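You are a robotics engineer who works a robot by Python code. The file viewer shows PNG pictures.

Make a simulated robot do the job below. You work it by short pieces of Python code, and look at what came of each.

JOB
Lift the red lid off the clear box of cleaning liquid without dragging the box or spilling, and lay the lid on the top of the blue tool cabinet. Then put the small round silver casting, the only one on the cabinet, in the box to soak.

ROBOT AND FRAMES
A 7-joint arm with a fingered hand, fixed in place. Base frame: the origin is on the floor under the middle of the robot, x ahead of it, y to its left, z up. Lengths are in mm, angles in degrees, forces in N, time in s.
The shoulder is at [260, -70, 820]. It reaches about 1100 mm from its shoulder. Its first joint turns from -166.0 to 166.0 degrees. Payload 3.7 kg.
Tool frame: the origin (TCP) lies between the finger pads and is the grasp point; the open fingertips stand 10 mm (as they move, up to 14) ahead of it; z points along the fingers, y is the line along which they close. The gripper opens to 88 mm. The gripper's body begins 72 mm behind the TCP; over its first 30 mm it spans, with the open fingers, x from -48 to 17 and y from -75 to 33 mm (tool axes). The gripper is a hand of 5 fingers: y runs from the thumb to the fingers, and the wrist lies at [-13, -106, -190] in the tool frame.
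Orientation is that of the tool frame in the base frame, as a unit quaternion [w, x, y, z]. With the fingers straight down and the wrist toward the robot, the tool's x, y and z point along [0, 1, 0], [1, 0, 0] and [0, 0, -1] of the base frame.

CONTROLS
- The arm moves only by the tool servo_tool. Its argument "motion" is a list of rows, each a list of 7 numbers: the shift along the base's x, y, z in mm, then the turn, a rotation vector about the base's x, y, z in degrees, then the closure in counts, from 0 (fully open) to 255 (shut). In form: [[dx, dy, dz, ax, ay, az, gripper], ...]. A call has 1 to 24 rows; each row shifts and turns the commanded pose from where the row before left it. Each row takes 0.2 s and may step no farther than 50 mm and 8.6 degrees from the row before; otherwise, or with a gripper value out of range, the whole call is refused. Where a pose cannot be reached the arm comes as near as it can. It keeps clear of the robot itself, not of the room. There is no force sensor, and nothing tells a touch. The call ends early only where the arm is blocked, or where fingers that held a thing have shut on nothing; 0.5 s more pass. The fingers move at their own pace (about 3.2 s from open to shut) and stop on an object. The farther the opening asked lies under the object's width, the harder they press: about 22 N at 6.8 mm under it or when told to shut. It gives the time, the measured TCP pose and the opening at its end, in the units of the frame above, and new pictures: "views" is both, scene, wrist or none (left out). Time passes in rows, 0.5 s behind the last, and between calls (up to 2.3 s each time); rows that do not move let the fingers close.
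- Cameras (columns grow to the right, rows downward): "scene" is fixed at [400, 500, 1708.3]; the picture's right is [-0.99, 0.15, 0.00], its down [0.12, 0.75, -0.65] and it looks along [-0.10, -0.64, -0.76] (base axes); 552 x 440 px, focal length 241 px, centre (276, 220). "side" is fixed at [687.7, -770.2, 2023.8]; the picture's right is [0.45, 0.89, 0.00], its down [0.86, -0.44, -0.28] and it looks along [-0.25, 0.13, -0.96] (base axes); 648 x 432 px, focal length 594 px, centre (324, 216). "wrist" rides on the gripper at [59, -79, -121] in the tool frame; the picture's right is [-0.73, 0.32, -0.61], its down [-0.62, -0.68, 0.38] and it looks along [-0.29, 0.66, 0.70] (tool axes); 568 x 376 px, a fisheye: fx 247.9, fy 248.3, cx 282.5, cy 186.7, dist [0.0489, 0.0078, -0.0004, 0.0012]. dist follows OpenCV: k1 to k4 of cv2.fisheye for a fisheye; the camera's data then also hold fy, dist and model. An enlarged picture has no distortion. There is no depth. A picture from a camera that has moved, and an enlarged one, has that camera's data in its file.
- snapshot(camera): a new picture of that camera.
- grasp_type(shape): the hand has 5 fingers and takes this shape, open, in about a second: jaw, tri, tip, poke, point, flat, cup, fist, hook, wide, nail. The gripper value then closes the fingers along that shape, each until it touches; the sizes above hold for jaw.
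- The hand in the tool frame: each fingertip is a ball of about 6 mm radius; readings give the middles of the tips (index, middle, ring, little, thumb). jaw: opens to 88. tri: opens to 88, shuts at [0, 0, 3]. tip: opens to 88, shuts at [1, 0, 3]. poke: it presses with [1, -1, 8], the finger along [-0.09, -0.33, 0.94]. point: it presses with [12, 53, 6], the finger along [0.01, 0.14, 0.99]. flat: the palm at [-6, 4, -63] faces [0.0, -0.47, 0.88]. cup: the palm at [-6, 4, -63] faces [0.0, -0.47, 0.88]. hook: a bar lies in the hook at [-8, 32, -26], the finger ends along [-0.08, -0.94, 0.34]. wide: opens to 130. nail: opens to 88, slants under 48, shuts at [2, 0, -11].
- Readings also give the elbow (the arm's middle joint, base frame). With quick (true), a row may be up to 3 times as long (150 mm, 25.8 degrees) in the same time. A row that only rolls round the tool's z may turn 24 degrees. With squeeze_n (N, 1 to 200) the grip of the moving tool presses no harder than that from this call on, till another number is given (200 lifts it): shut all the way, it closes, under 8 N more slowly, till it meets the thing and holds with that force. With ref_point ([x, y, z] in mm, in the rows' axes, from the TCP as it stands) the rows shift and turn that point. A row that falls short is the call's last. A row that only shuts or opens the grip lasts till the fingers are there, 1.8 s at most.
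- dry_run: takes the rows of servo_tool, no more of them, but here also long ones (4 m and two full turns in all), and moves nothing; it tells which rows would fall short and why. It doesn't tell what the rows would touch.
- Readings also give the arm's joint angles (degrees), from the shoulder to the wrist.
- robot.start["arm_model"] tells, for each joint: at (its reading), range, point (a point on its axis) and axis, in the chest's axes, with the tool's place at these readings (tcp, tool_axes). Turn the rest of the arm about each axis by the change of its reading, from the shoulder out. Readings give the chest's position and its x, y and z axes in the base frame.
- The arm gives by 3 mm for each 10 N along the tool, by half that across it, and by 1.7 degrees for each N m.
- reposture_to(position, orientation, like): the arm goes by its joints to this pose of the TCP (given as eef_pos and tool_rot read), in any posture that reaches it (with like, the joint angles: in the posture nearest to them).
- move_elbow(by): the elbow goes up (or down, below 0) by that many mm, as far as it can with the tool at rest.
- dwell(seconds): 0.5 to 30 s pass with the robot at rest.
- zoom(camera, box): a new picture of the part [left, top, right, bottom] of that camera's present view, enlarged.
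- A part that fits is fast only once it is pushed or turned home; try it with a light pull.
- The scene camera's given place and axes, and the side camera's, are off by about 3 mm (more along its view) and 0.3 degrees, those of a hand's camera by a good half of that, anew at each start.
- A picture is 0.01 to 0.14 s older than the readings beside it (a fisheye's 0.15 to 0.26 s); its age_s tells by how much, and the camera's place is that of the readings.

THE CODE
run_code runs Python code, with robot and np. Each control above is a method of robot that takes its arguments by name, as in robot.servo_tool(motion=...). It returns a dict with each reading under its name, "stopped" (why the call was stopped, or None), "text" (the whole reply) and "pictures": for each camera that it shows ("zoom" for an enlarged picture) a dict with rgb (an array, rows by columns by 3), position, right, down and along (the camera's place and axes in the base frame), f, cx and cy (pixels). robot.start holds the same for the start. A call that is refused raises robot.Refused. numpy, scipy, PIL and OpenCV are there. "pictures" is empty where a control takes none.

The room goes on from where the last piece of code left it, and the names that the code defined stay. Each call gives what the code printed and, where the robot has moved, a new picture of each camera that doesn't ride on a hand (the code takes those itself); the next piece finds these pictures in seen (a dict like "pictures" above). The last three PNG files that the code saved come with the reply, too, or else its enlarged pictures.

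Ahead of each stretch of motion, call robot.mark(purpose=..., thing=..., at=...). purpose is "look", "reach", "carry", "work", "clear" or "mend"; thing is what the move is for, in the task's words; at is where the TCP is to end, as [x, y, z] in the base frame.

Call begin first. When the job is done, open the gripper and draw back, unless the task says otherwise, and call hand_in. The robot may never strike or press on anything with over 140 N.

Request:
begin()

```text
The code runs in /workdir/runs/start0.
clock: 0.0
eef_pos: [379.5, -421.6, 1254.0]
tool_rot: [0.0, 0.707, 0.707, 0.001]
grip_width: 87.8
shape: jaw
fingertips: [[5.1, 48.8, 1.8], [-8.9, 49.3, 2.6], [-23.5, 49.8, -0.4], [-35.2, 47.9, -16.5], [-0.1, -49.9, 1.1]]
joint angles: [-7.8, -27.5, -54.8, 81.1, 4.8, 89.7, -47.7]
elbow: [75.1, -130.0, 1243.4]
chest position: [261.1, -1.5, 819.2]
chest axes: [[1.0, 0.0, -0.0005], [0.0, 1.0, 0.0008], [0.0005, -0.0008, 1.0]]
at 0 s; pictures: scene, side
```

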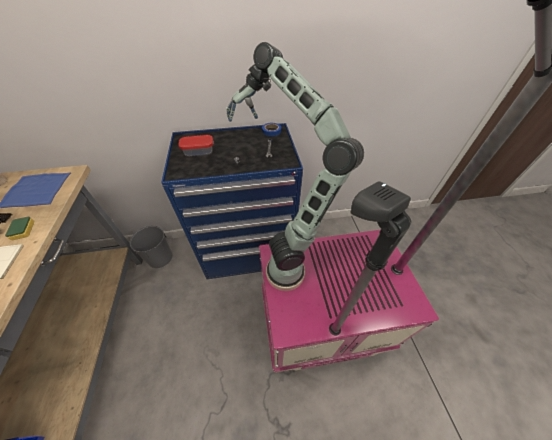

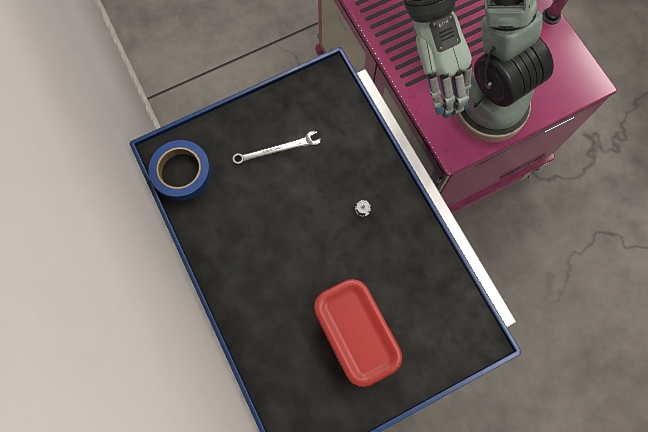

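```python
print({k:v for k,v in robot.start.items() if k not in('pictures',)})
for k,p in robot.start['pictures'].items():
    print(k,{a:b for a,b in p.items() if a!='rgb'})
z1=robot.zoom(camera='side',box=[290,265,430,400])
z2=robot.zoom(camera='scene',box=[165,118,235,172])
z3=robot.zoom(camera='side',box=[320,175,410,240])
for z in (z1,z2,z3):
    print(z['text'])
    p=z['pictures']['zoom'];print(p['rgb'].shape,{a:b for a,b in p.items() if a!='rgb'})
```

```text
{'stopped': None, 'text': 'clock: 0.0\neef_pos: [379.5, -421.6, 1254.0]\ntool_rot: [0.0, 0.707, 0.707, 0.001]\ngrip_width: 87.8\nshape: jaw\nfingertips: [[5.1, 48.8, 1.8], [-8.9, 49.3, 2.6], [-23.5, 49.8, -0.4], [-35.2, 47.9, -16.5], [-0.1, -49.9, 1.1]]\njoint angles: [-7.8, -27.5, -54.8, 81.1, 4.8, 89.7, -47.7]\nelbow: [75.1, -130.0, 1243.4]\nchest position: [261.1, -1.5, 819.2]\nchest axes: [[1.0, 0.0, -0.0005], [0.0, 1.0, 0.0008], [0.0005, -0.0008, 1.0]]', 'clock': 0.0, 'eef_pos': [379.5, -421.6, 1254.0], 'tool_rot': [0.0, 0.707, 0.707, 0.001], 'grip_width': 87.8, 'shape': 'jaw', 'fingertips': [[5.1, 48.8, 1.8], [-8.9, 49.3, 2.6], [-23.5, 49.8, -0.4], [-35.2, 47.9, -16.5], [-0.1, -49.9, 1.1]], 'joint angles': [-7.8, -27.5, -54.8, 81.1, 4.8, 89.7, -47.7], 'elbow': [75.1, -130.0, 1243.4], 'chest position': [261.1, -1.5, 819.2], 'chest axes': [[1.0, 0.0, -0.0005], [0.0, 1.0, 0.0008], [0.0005, -0.0008, 1.0]], 'arm_model': {'at': [-7.84, -27.48, -54.78, 81.05, 4.82, 89.72, -47.75], 'range': [[-164.0, 164.0], [-84.0, 118.0], [-147.0, 147.0], [2.0, 147.0], [-164.0, 164.0], [-115.0, 115.0], [-172.0, 172.0]], 'point': [[-0.4, -69.5, -159.5], [-0.4, -69.3, 0.5], [-64.5, -78.0, 124.6], [-188.0, -129.3, 425.4], [-139.6, -225.0, 513.5], [12.1, -433.1, 626.5], [54.3, -433.2, 570.6]], 'axis': [[0.0005, -0.0008, -1.0],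 [-0.1363, 0.9907, -0.0009], [-0.4577, -0.0622, 0.8869], [0.6391, 0.6705, 0.3768], [0.5394, -0.74, 0.4018], [0.5908, 0.6726, 0.4456], [0.6026, -0.0007, -0.798]], 'slides': [False, False, False, False, False, False, False], 'tcp': [118.2, -420.7, 436.8], 'tool_axes': [[0.0002, 1.0, -0.0007], [1.0, -0.0002, 0.001], [0.001, -0.0007, -1.0]]}}
scene {'position': array([ 400. ,  500. , 1708.3]), 'right': array([-0.988 ,  0.1546,  0.    ]), 'down': array([ 0.1172,  0.7493, -0.6517]), 'along': array([-0.1007, -0.6439, -0.7585]), 'f': 241.2, 'cx': 276.0, 'cy': 220.0, 'age_s': 0.034}
wrist {'position': array([ 298.8, -364.4, 1376. ]), 'right': array([ 0.3232, -0.7265,  0.6064]), 'down': array([-0.6804, -0.6237, -0.3846]), 'along': array([ 0.6577, -0.2884, -0.6958]), 'f': 247.9, 'cx': 282.5, 'cy': 186.7, 'fy': 248.3, 'dist': array([ 0.0489,  0.0078, -0.0004,  0.0012]), 'model': 'fisheye', 'age_s': 0.262}
side {'position': array([ 687.7, -770.2, 2023.8]), 'right': array([0.4543, 0.8909, 0.    ]), 'down': array([ 0.8558, -0.4364, -0.2777]), 'along': array([-0.2474,  0.1262, -0.9607]), 'f': 593.5, 'cx': 324.0, 'cy': 216.0, 'age_s': 0.044}
3.20 times; it has an f, cx and cy of its own
(432, 648, 3) {'position': array([ 687.7, -770.2, 2023.8]), 'right': array([0.4543, 0.8909, 0.    ]), 'down': array([ 0.8558, -0.4364, -0.2777]), 'along': array([-0.2474,  0.1262, -0.9607]), 'f': 1899.1, 'cx': 208.8, 'cy': -156.8, 'age_s': 0.044}
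7.89 times; it has an f, cx and cy of its own
(440, 552, 3) {'position': array([ 400. ,  500. , 1708.3]), 'right': array([-0.988 ,  0.1546,  0.    ]), 'down': array([ 0.1172,  0.7493, -0.6517]), 'along': array([-0.1007, -0.6439, -0.7585]), 'f': 1901.9, 'cx': 875.3, 'cy': 811.4, 'age_s': 0.034}
6.65 times; it has an f, cx and cy of its own
(432, 648, 3) {'position': array([ 687.7, -770.2, 2023.8]), 'right': array([0.4543, 0.8909, 0.    ]), 'down': array([ 0.8558, -0.4364, -0.2777]), 'along': array([-0.2474,  0.1262, -0.9607]), 'f': 3944.2, 'cx': 51.5, 'cy': 272.5, 'age_s': 0.044}
at 0 s; pictures: 002_zoom.png, 003_zoom.png, 004_zoom.png
```

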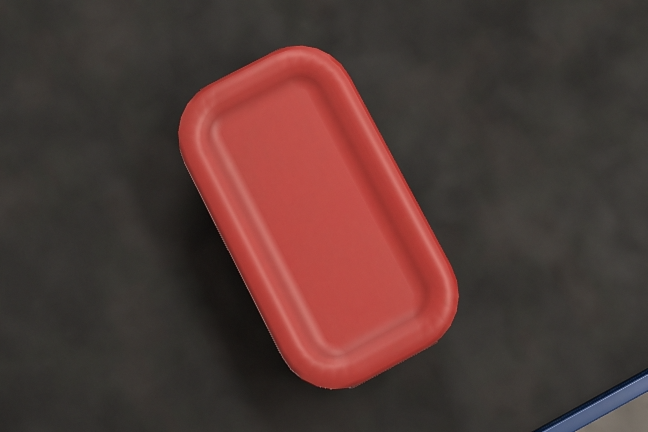

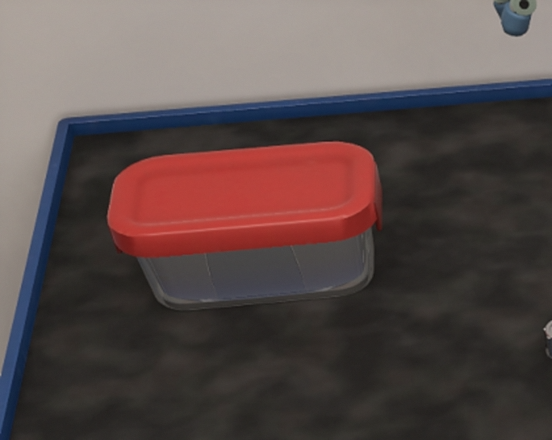

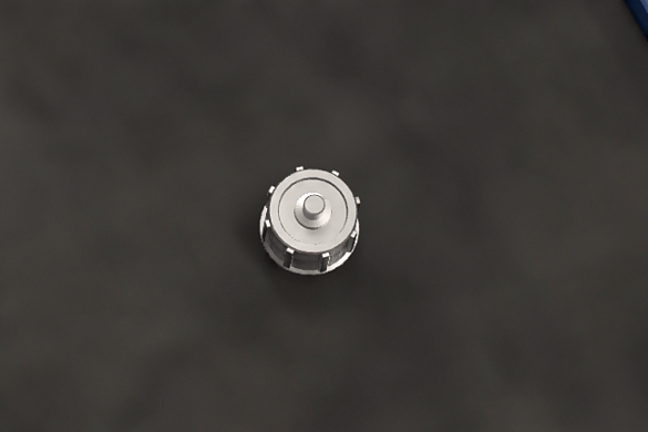

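```python
from PIL import Image
import cv2
Z1=z1['pictures']['zoom'];Z2=z2['pictures']['zoom'];Z3=z3['pictures']['zoom']
def sv(p,n,s=1):
    im=Image.fromarray(p['rgb'] if isinstance(p,dict) else p)
    if s!=1: im=im.resize((int(im.width*s),int(im.height*s)),Image.LANCZOS)
    im.save(n)
def zm(c,b):
    return robot.zoom(camera=c,box=b)['pictures']['zoom']
Z4=zm('scene',[155,95,310,215])
Z5=zm('scene',[217,145,257,177])
W0=robot.snapshot(camera='wrist')['pictures']['wrist']
sv(Z4,'a.png',2);sv(Z5,'b.png',1.5);sv(W0,'c.png',2)
```

```text
at 0 s; pictures: a.png, b.png, c.png
```

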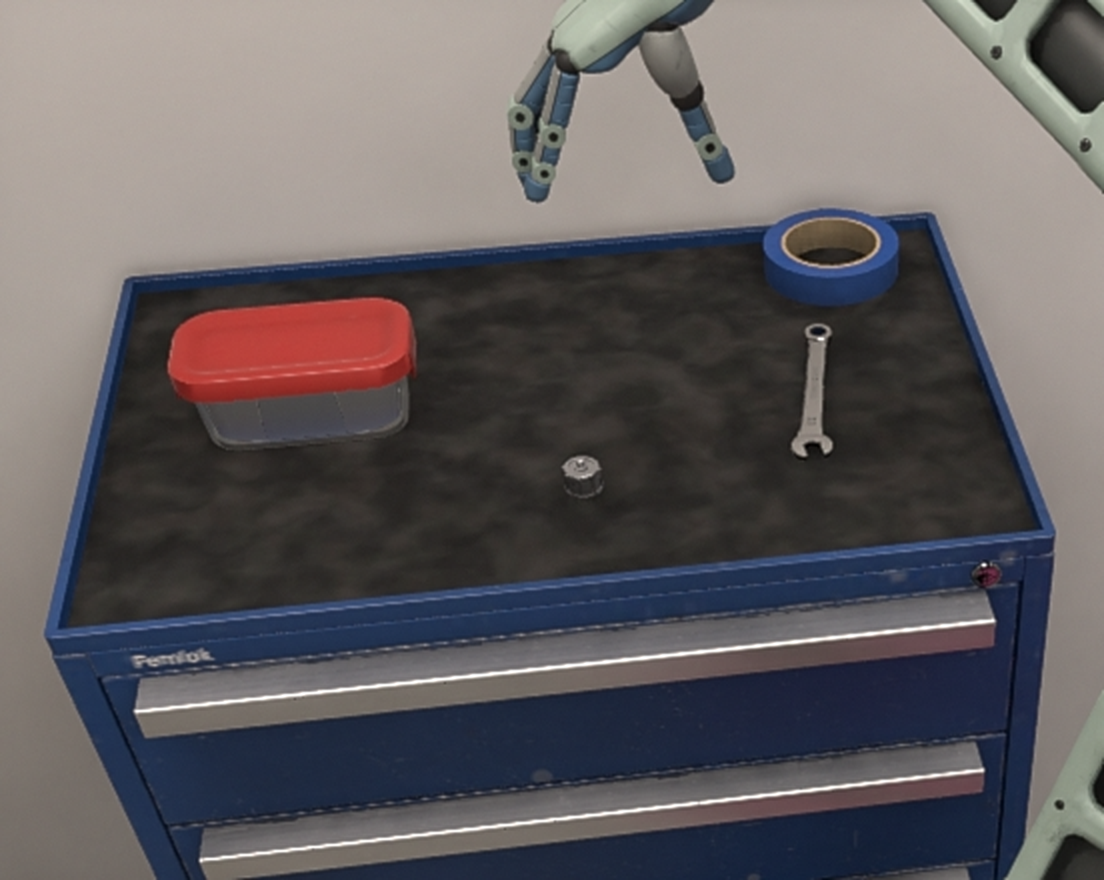

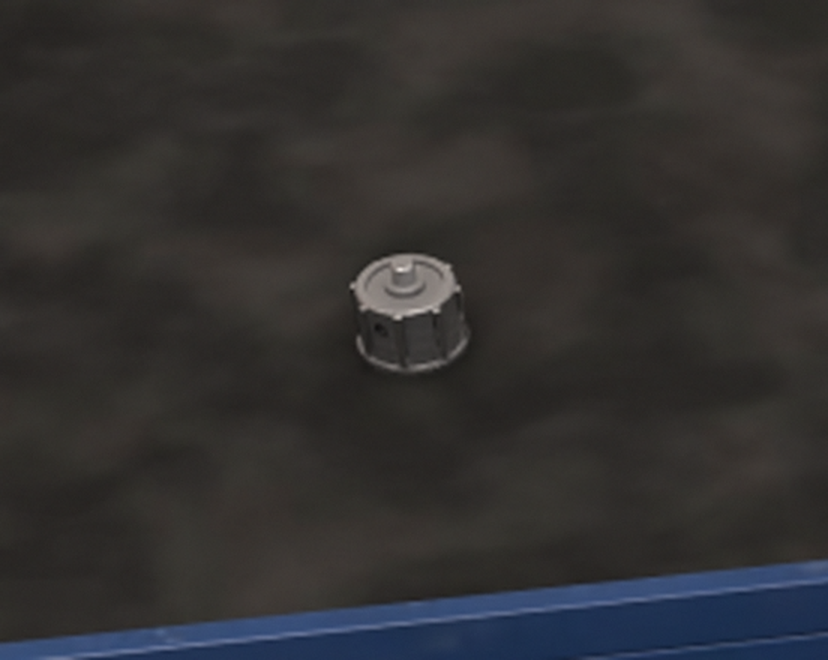

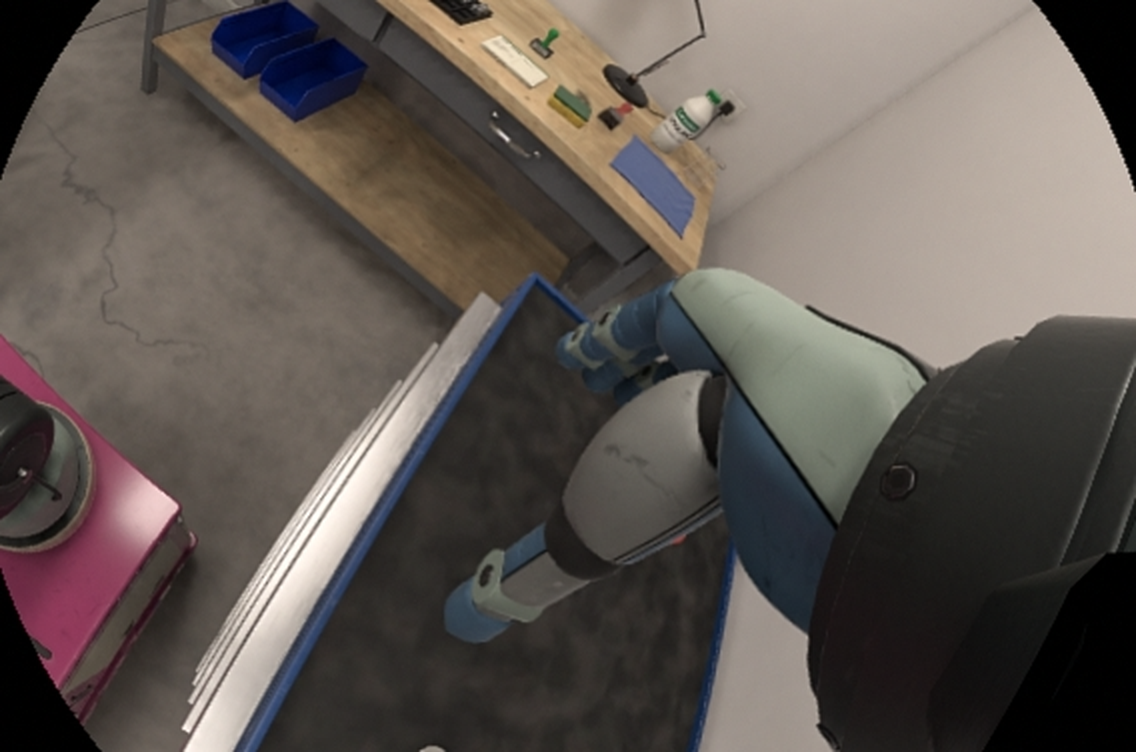

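```python
def ray(p,u,v):
    if p.get('model')=='fisheye':
        K=np.array([[p['f'],0,p['cx']],[0,p['fy'],p['cy']],[0,0,1]])
        x,y=cv2.fisheye.undistortPoints(np.array([[[u,v]]],float),K,np.array(p['dist']))[0,0]
    else:
        x=(u-p['cx'])/p['f'];y=(v-p['cy'])/p['f']
    d=x*np.array(p['right'])+y*np.array(p['down'])+np.array(p['along'])
    return np.array(p['position'],float),d/np.linalg.norm(d)
def tri(*rs):
    A=np.zeros((3,3));b=np.zeros(3)
    for o,d in rs:
        M=np.eye(3)-np.outer(d,d);A+=M;b+=M@o
    X=np.linalg.solve(A,b)
    return X.round(1),[round(float(np.linalg.norm(np.cross(X-o,d))),1) for o,d in rs]
def onz(p,u,v,z):
    o,d=ray(p,u,v);return o+d*(z-o[2])/d[2]
def proj(p,X):
    X=np.atleast_2d(X)-np.array(p['position'])
    c=np.stack([X@p['right'],X@p['down'],X@p['along']],1)
    if p.get('model')=='fisheye':
        K=np.array([[p['f'],0,p['cx']],[0,p['fy'],p['cy']],[0,0,1]])
        return cv2.fisheye.projectPoints(c[None],np.zeros(3),np.zeros(3),K,np.array(p['dist']))[0][0]
    return np.stack([p['cx']+p['f']*c[:,0]/c[:,2],p['cy']+p['f']*c[:,1]/c[:,2]],1)
S0=robot.start['pictures']['side'];C0=robot.start['pictures']['scene']
print('casting pin',tri(ray(Z3,314,205),ray(Z5,402/1.5,264/1.5)))
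print('casting top',tri(ray(Z3,313,210),ray(Z5,404/1.5,284/1.5)))
print('casting base',tri(ray(Z3,309.5,226),ray(Z5,413/1.5,338/1.5)))
print('corner FL',tri(ray(S0,521,352),ray(Z4,46/2,632/2)))
print('corner FR',tri(ray(S0,340,47.5),ray(Z4,1054/2,532/2)))
print('corner BR',tri(ray(S0,130,143),ray(Z4,933/2,213/2)))
def redmask(p):
    r=p['rgb'].astype(int)
    return ((r[...,0]-r[...,1]>35)&(r[...,0]-r[...,2]>35)&(r[...,2]-r[...,1]<20))
m1=redmask(Z1);m2=redmask(Z2)
for z in (1030,1040,1050,1060):
    cs=max(cv2.findContours(m1.astype(np.uint8),0,1)[0],key=len)[:,0]
    P=np.array([onz(Z1,u,v,z)[:2] for u,v in cs],np.float32)
    print(z,cv2.minAreaRect(P))
sv(Z2,'a.png',2);sv(Z1,'b.png',2)
```

```text
casting pin (array([ 436.9, -559.9,  983.2]), [1.5, 1.5])
casting top (array([ 436.9, -559.7,  977.6]), [1.7, 1.7])
casting base (array([ 436.7, -559.6,  961.6]), [1.7, 1.7])
corner FL (array([ 791.6, -439. ,  971.5]), [1.7, 1.7])
corner FR (array([ 116.8, -442.6,  969.9]), [0.4, 0.4])
corner BR (array([ 118.4, -896.8,  969.4]), [0.9, 0.9])
1030 ((633.689208984375, -680.4530029296875), (169.96763610839844, 98.49571228027344), 0.10425280034542084)
1040 ((634.232666015625, -681.3560791015625), (168.25733947753906, 97.50457000732422), 0.10430488735437393)
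1050 ((634.7760620117188, -682.2591552734375), (166.547119140625, 96.51350402832031), 0.10431389510631561)
1060 ((635.319580078125, -683.1621704101562), (164.83682250976562, 95.5223388671875), 0.10431396216154099)
at 0 s; pictures: a.png, b.png
```

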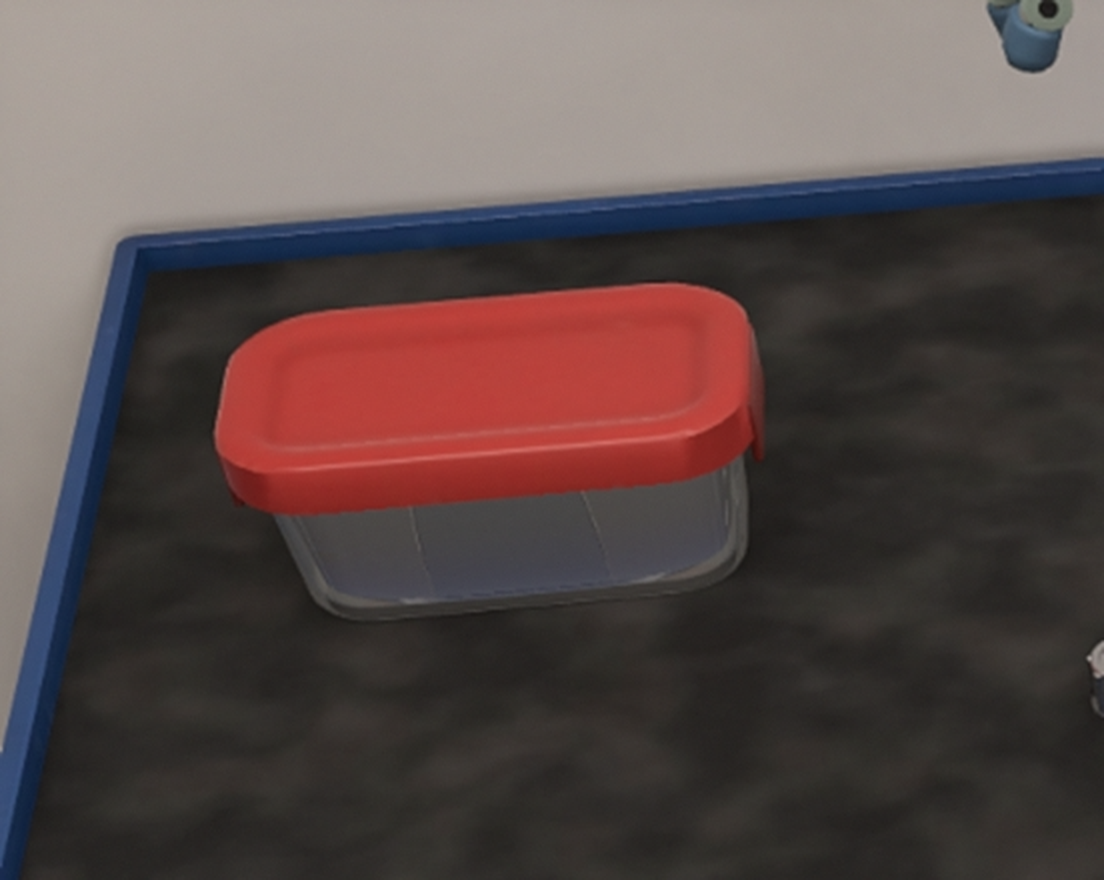

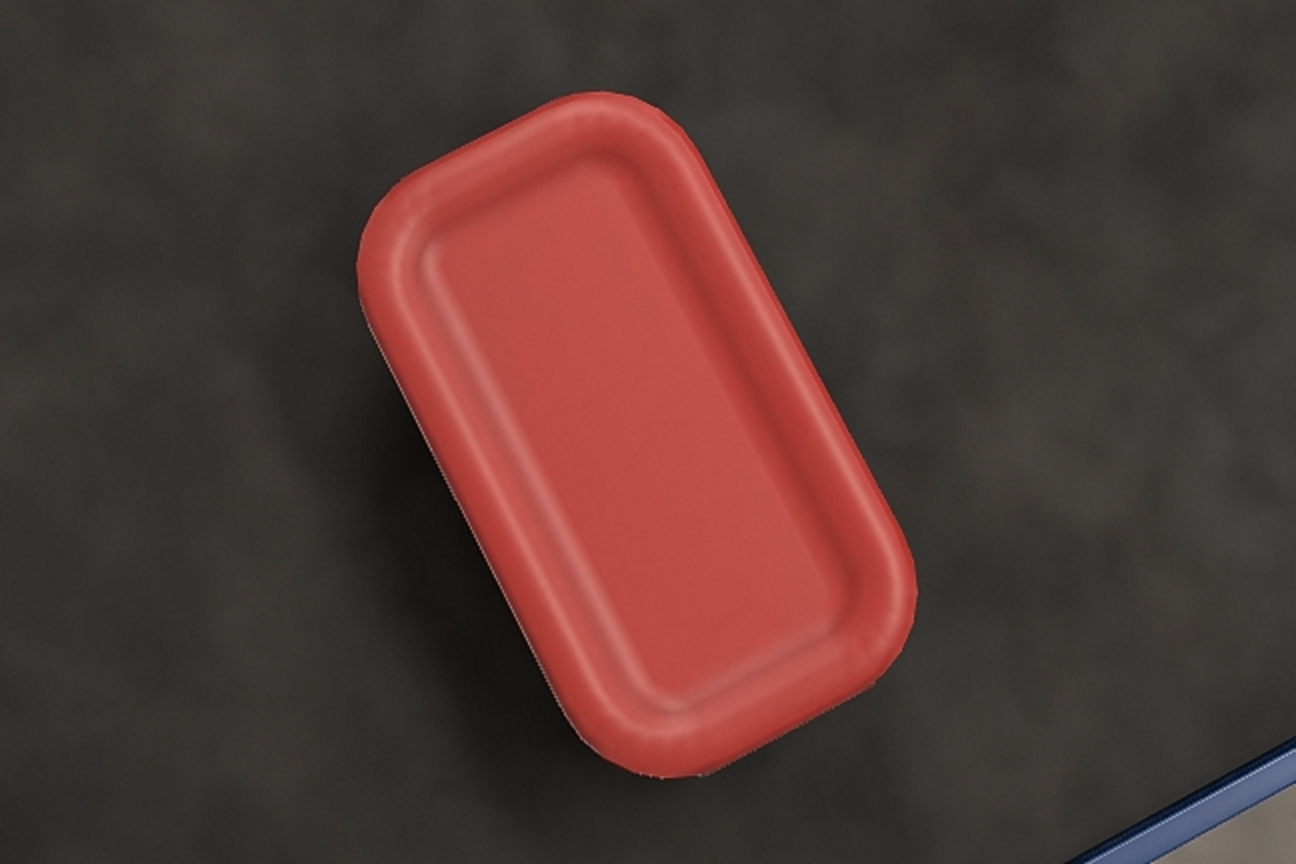

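```python
def ony(p,u,v,y):
    o,d=ray(p,u,v);return o+d*(y-o[1])/d[1]
print('lid front top',ony(Z2,245,226,-631.5))
print('lid front bottom',ony(Z2,245,248.5,-631))
print('lid back top',ony(Z2,245,148,-728))
print('box bottom',ony(Z2,250,305,-640))
print('tab bottom',ony(Z2,381,231,-660),ony(Z2,120,252,-660))
print('rim back',ony(Z2,250,106,-897),ony(Z2,250,120,-890))
from scipy.optimize import least_squares
from scipy.spatial import ConvexHull
def rr(cx,cy,a,b,r,yaw,z,n=8):
    pts=[]
    for k,(sx,sy) in enumerate([(1,1),(-1,1),(-1,-1),(1,-1)]):
        for t in np.linspace(0,np.pi/2,n)+k*np.pi/2:
            pts.append([sx*(a-r)+r*np.cos(t),sy*(b-r)+r*np.sin(t)])
    pts=np.array(pts);c,s=np.cos(yaw),np.sin(yaw)
    return np.c_[pts@np.array([[c,s],[-s,c]])+[cx,cy],np.full(len(pts),z)]
def draw(p,Ls,n,s=2):
    im=cv2.resize(p['rgb'],None,fx=s,fy=s,interpolation=cv2.INTER_CUBIC).copy()
    for L in Ls:
        q=(proj(p,L)*s).round().astype(np.int32)
        if len(q)==1: cv2.circle(im,tuple(int(a) for a in q[0]),3,(0,255,0),1)
        else: cv2.polylines(im,[q],True,(0,255,0),1)
    Image.fromarray(im).save(n)
Ls=[rr(633.5,-680,84.5,49,26,0,1027),rr(633.5,-680,84.5,49,26,0,1008)]
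draw(Z1,Ls,'a.png');draw(Z2,Ls,'b.png')
from scipy.spatial.transform import Rotation as Rot
def Rq(q): return Rot.from_quat([q[1],q[2],q[3],q[0]])
def tips(r): return Rq(r['tool_rot']).apply(np.array(r['fingertips']))+np.array(r['eef_pos'])
Z6=zm('scene',[215,80,275,128]);Z7=zm('side',[400,50,520,130])
T=tips(robot.start);print(T)
draw(Z6,[t[None] for t in T],'c.png');draw(Z7,[t[None] for t in T],'d.png')
```

```text
lid front top [ 633.02363107 -631.5        1026.40842609]
lid front bottom [ 636.88274381 -631.         1010.6102583 ]
lid back top [ 638.60116916 -728.         1026.34304575]
box bottom [ 645.94703064 -640.          962.55260819]
tab bottom [ 552.90572066 -660.          997.07992218] [ 722.2937829 -660.         998.006606 ]
rim back [ 659.48558126 -897.          966.03552463] [ 660.89777738 -890.          958.64799247]
[[ 428.30249205 -416.49750795 1252.27624115]
 [ 428.80363709 -430.49636291 1251.457148  ]
 [ 429.29940792 -445.10059208 1254.4371986 ]
 [ 427.37664927 -456.82335073 1270.5179302 ]
 [ 329.60160588 -421.69839412 1252.82928091]]
at 0 s; pictures: b.png, c.png, d.png
```

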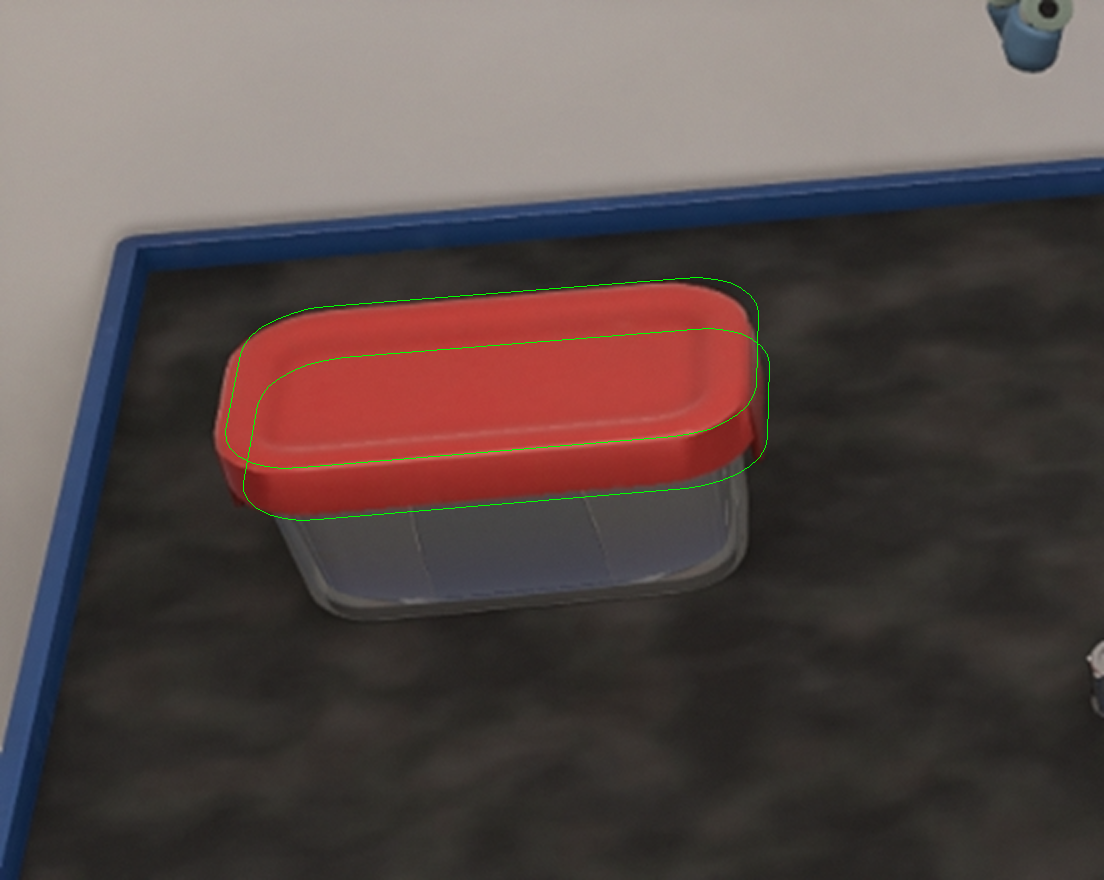

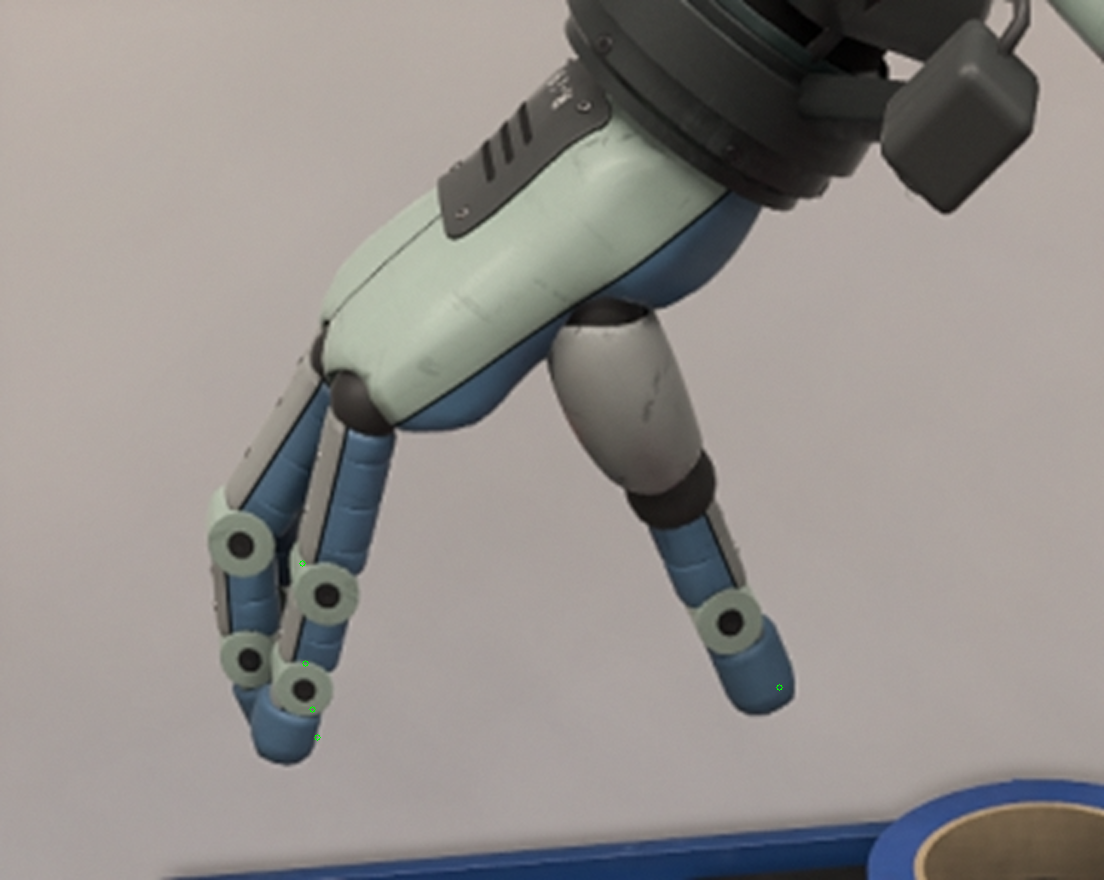

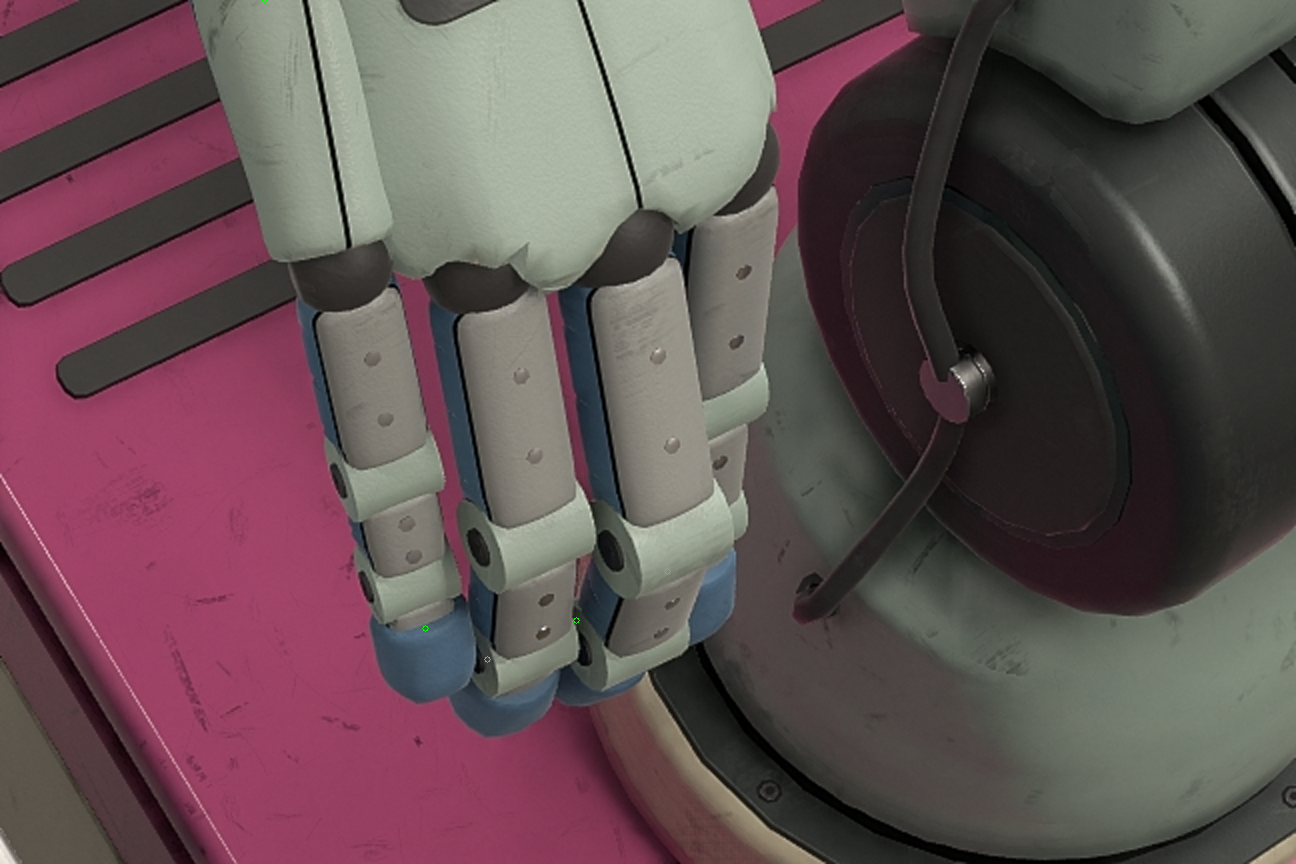

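```python
print('wrench',onz(S0,238,158,962),onz(S0,315,138,962),'tape',onz(S0,179,167,985))
def Rdown(yaw): # yaw 0: tool y = +x base
    return Rot.from_euler('z',yaw,degrees=True)*Rot.from_matrix(np.array([[0,1,0],[1,0,0],[0,0,-1]]).T)
cur=np.array(robot.start['eef_pos'])
way=[([630,-680,1060],-90),([630,-680,1017],0),([630,-680,1075],0),([420,-720,1075],0),([420,-720,980],0),([420,-720,1030],0),([433,-560,1020],90),([433,-560,970],0),([433,-560,1070],0),([630,-668,1070],0),([630,-668,985],0)]
rows=[]
for p,a in way:
    d=np.array(p)-cur;cur=np.array(p,float);rows.append([*d,0,0,a,0])
print(robot.dry_run(motion=rows)['text'])
```

```text
wrench [ 236.32224328 -724.98616367  962.        ] [ 266.33457771 -574.84028378  962.        ] tape [ 212.43094898 -831.60058744  985.        ]
every row is in reach
fingertips at the last pose, as now bent (base frame): [[678.0, -663.0, 985.0], [679.0, -677.0, 984.0], [679.0, -691.0, 987.0], [677.0, -704.0, 1003.0], [579.0, -668.0, 986.0]]
at 0 s; pictures: scene, side
```

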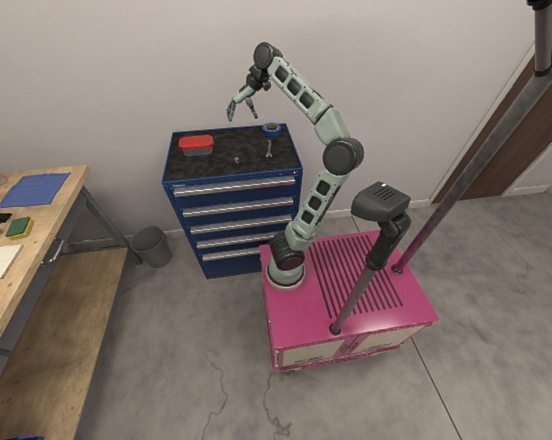

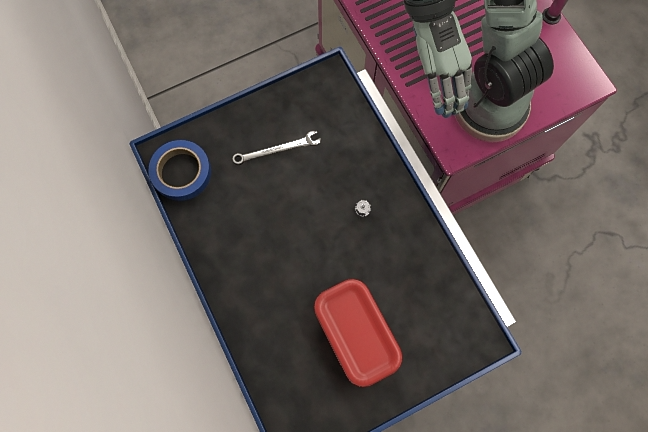

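```python
cmd={'p':np.array(robot.start['eef_pos'],float),'R':Rdown(0),'g':0}
def ease(n):
    t=np.arange(1,n+1)/n
    return t*t*(3-2*t)
def plan(p,R=None,g=None,n=8,via=None):
    p0,R0,g0=cmd['p'],cmd['R'],cmd['g']
    p=np.array(p,float);R=R0 if R is None else R;g=g0 if g is None else g
    rv=(R*R0.inv()).as_rotvec(degrees=True)
    ctrl=[p0]+[np.array(v,float) for v in (via or [])]+[p]
    def bez(s):
        c=list(ctrl)
        while len(c)>1:c=[a*(1-s)+b*s for a,b in zip(c,c[1:])]
        return c[0]
    rows=[];sp=0
    for s in ease(n):
        rows.append([float(x) for x in (*(bez(s)-bez(sp)),*(rv*(s-sp)))]+[int(round(g0+(g-g0)*s))]);sp=s
    return rows,(p,R,g)
def go(p,R=None,g=None,n=8,via=None,**kw):
    rows,(p,R,g)=plan(p,R,g,n,via)
    r=robot.servo_tool(motion=rows,**kw)
    cmd.update(p=p,R=R,g=g)
    print(r['stopped'],r['text'])
    return r
robot.mark(purpose='reach',thing='red lid',at=[632,-680,1016])
r=robot.grasp_type(shape='wide');print(r['text'])
r=go([632,-680,1048],Rdown(-90),0,n=17,via=[[632,-680,1180]],views='wrist')
W1=r['pictures']['wrist']
A=zm('scene',[160,105,240,169]);B=zm('side',[280,260,460,400])
T=tips(r);print(T)
Ls=[rr(633.5,-680,84.5,49,26,0,1026.5),rr(633.5,-680,84.5,49,26,0,1010.5)]
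draw(A,[t[None] for t in T],'a.png');draw(B,[t[None] for t in T],'b.png');draw(W1,[t[None] for t in T]+Ls,'c.png')
```

```text
clock: 0.9
eef_pos: [379.3, -421.5, 1254.2]
tool_rot: [0.0, 0.707, 0.707, 0.001]
grip_width: 127.7
shape: wide
fingertips: [[5.0, 70.9, -11.1], [-9.4, 67.4, -8.6], [-22.5, 70.0, -13.2], [-37.4, 60.8, -27.1], [-0.3, -71.7, -13.2]]
joint angles: [-7.8, -27.5, -54.8, 81.0, 4.8, 89.8, -47.7]
elbow: [75.1, -130.0, 1243.4]
chest position: [261.1, -1.5, 819.2]
chest axes: [[1.0, 0.0, -0.0005], [0.0, 1.0, 0.0008], [0.0005, -0.0008, 1.0]]
None clock: 5.4
eef_pos: [632.3, -681.0, 1049.2]
tool_rot: [-0.001, 1.0, -0.001, -0.002]
grip_width: 129.6
shape: wide
fingertips: [[5.4, 71.1, -11.7], [-8.6, 70.9, -11.0], [-23.5, 72.0, -14.7], [-38.9, 66.0, -32.9], [-0.3, -71.7, -13.2]]
joint angles: [-89.6, -28.8, -123.0, 75.5, -55.7, 67.7, 61.0]
elbow: [294.0, -316.5, 1216.9]
joints allow a turn about the tool's z of: [70.0, -140.0]
chest position: [261.4, -1.9, 819.1]
chest axes: [[1.0, 0.0, -0.0009], [0.0, 1.0, 0.0013], [0.0009, -0.0013, 1.0]]
[[ 637.60423877 -752.1339406  1060.73635758]
 [ 623.60198099 -751.90459477 1060.09279144]
 [ 608.71471811 -752.98226491 1063.8501883 ]
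 [ 593.3996592  -746.98802327 1082.12361266]
 [ 632.19646222 -609.32614064 1062.54418093]]
at 5 s; pictures: scene, side, a.png, b.png, c.png
```

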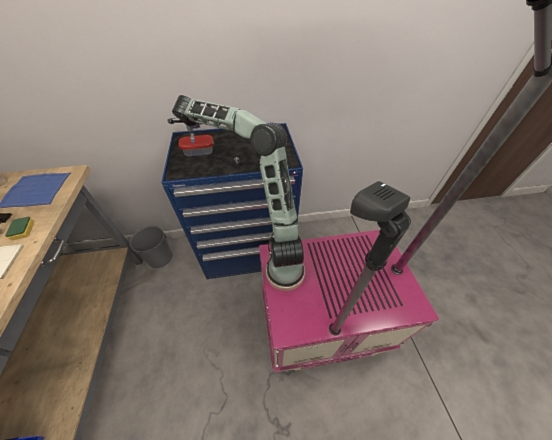

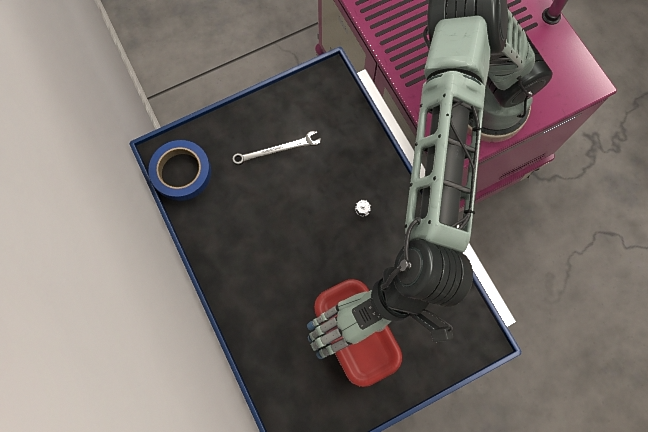

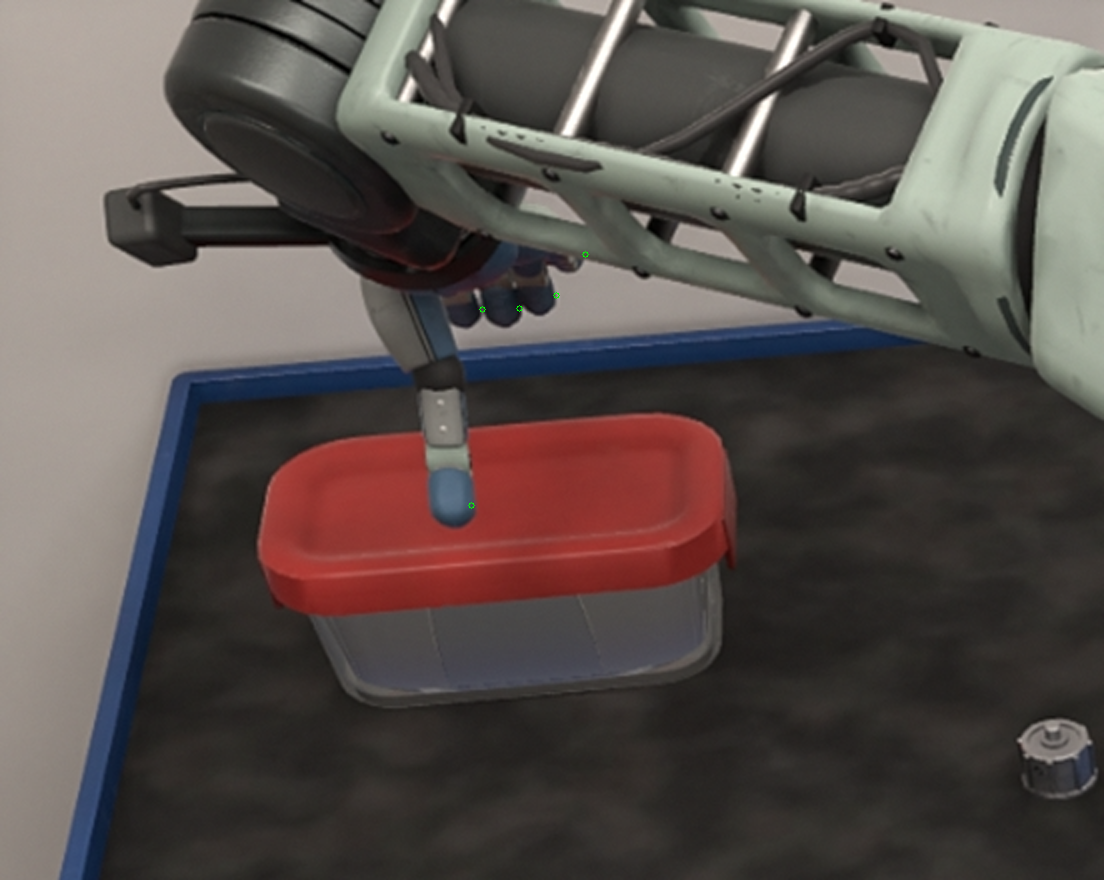

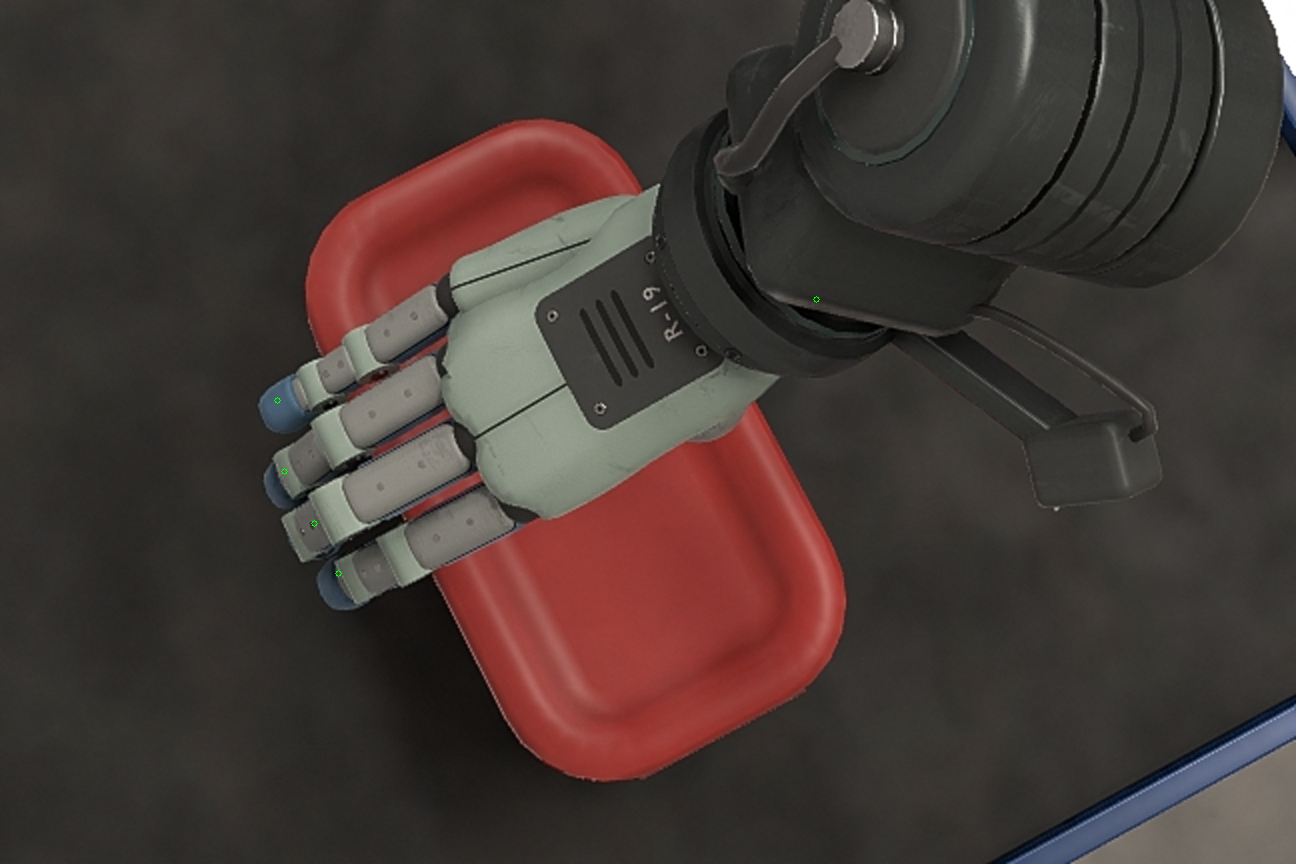

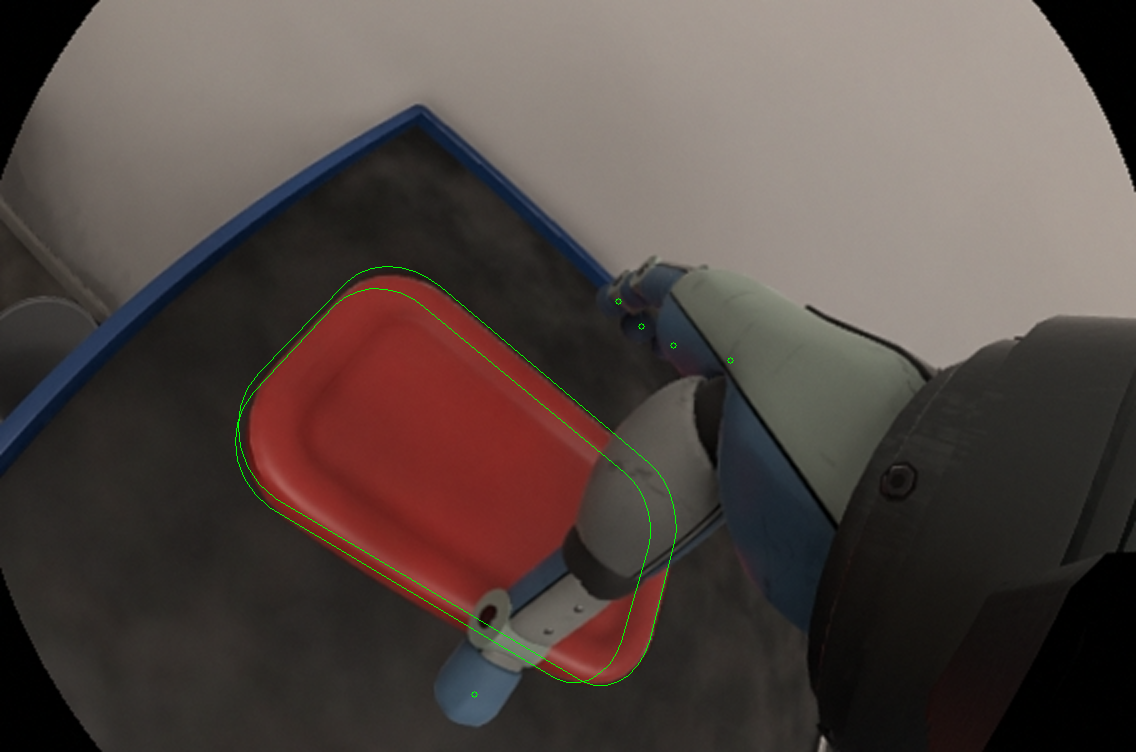

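```python
r=go([632,-678,1014.5],None,32,n=6,views='wrist')
W2=r['pictures']['wrist']
A=zm('scene',[160,115,240,179]);B=zm('side',[280,260,460,400])
T=tips(r);print(T)
Ls=[rr(631.5,-678.5,84,48.5,28,0,1026),rr(631.5,-678.5,84,48.5,28,0,1010)]
draw(A,[],'a.png');draw(B,[],'b.png');draw(W2,[t[None] for t in T]+Ls,'c.png')
```

```text
None clock: 7.0
eef_pos: [631.3, -678.4, 1016.5]
tool_rot: [-0.001, 1.0, -0.001, -0.002]
grip_width: 113.8
shape: wide
fingertips: [[4.5, 61.4, -5.1], [-9.7, 62.1, -5.9], [-23.1, 62.9, -8.6], [-37.3, 59.6, -26.6], [-0.3, -57.4, -4.1]]
joint angles: [-88.6, -28.9, -123.3, 80.3, -57.2, 64.2, 64.3]
elbow: [289.4, -318.5, 1217.6]
joints allow a turn about the tool's z of: [70.0, -140.0]
chest position: [261.4, -1.9, 819.1]
chest axes: [[1.0, 0.0, -0.0009], [0.0, 1.0, 0.0013], [0.0009, -0.0013, 1.0]]
[[ 635.69729982 -739.81895669 1021.45938644]
 [ 621.4992374  -740.49221405 1022.31480931]
 [ 608.10856275 -741.27087537 1025.066812  ]
 [ 593.98728148 -737.97861733 1043.13004682]
 [ 631.13142361 -621.00784715 1020.71572931]]
at 7 s; pictures: scene, side, a.png, b.png, c.png
```

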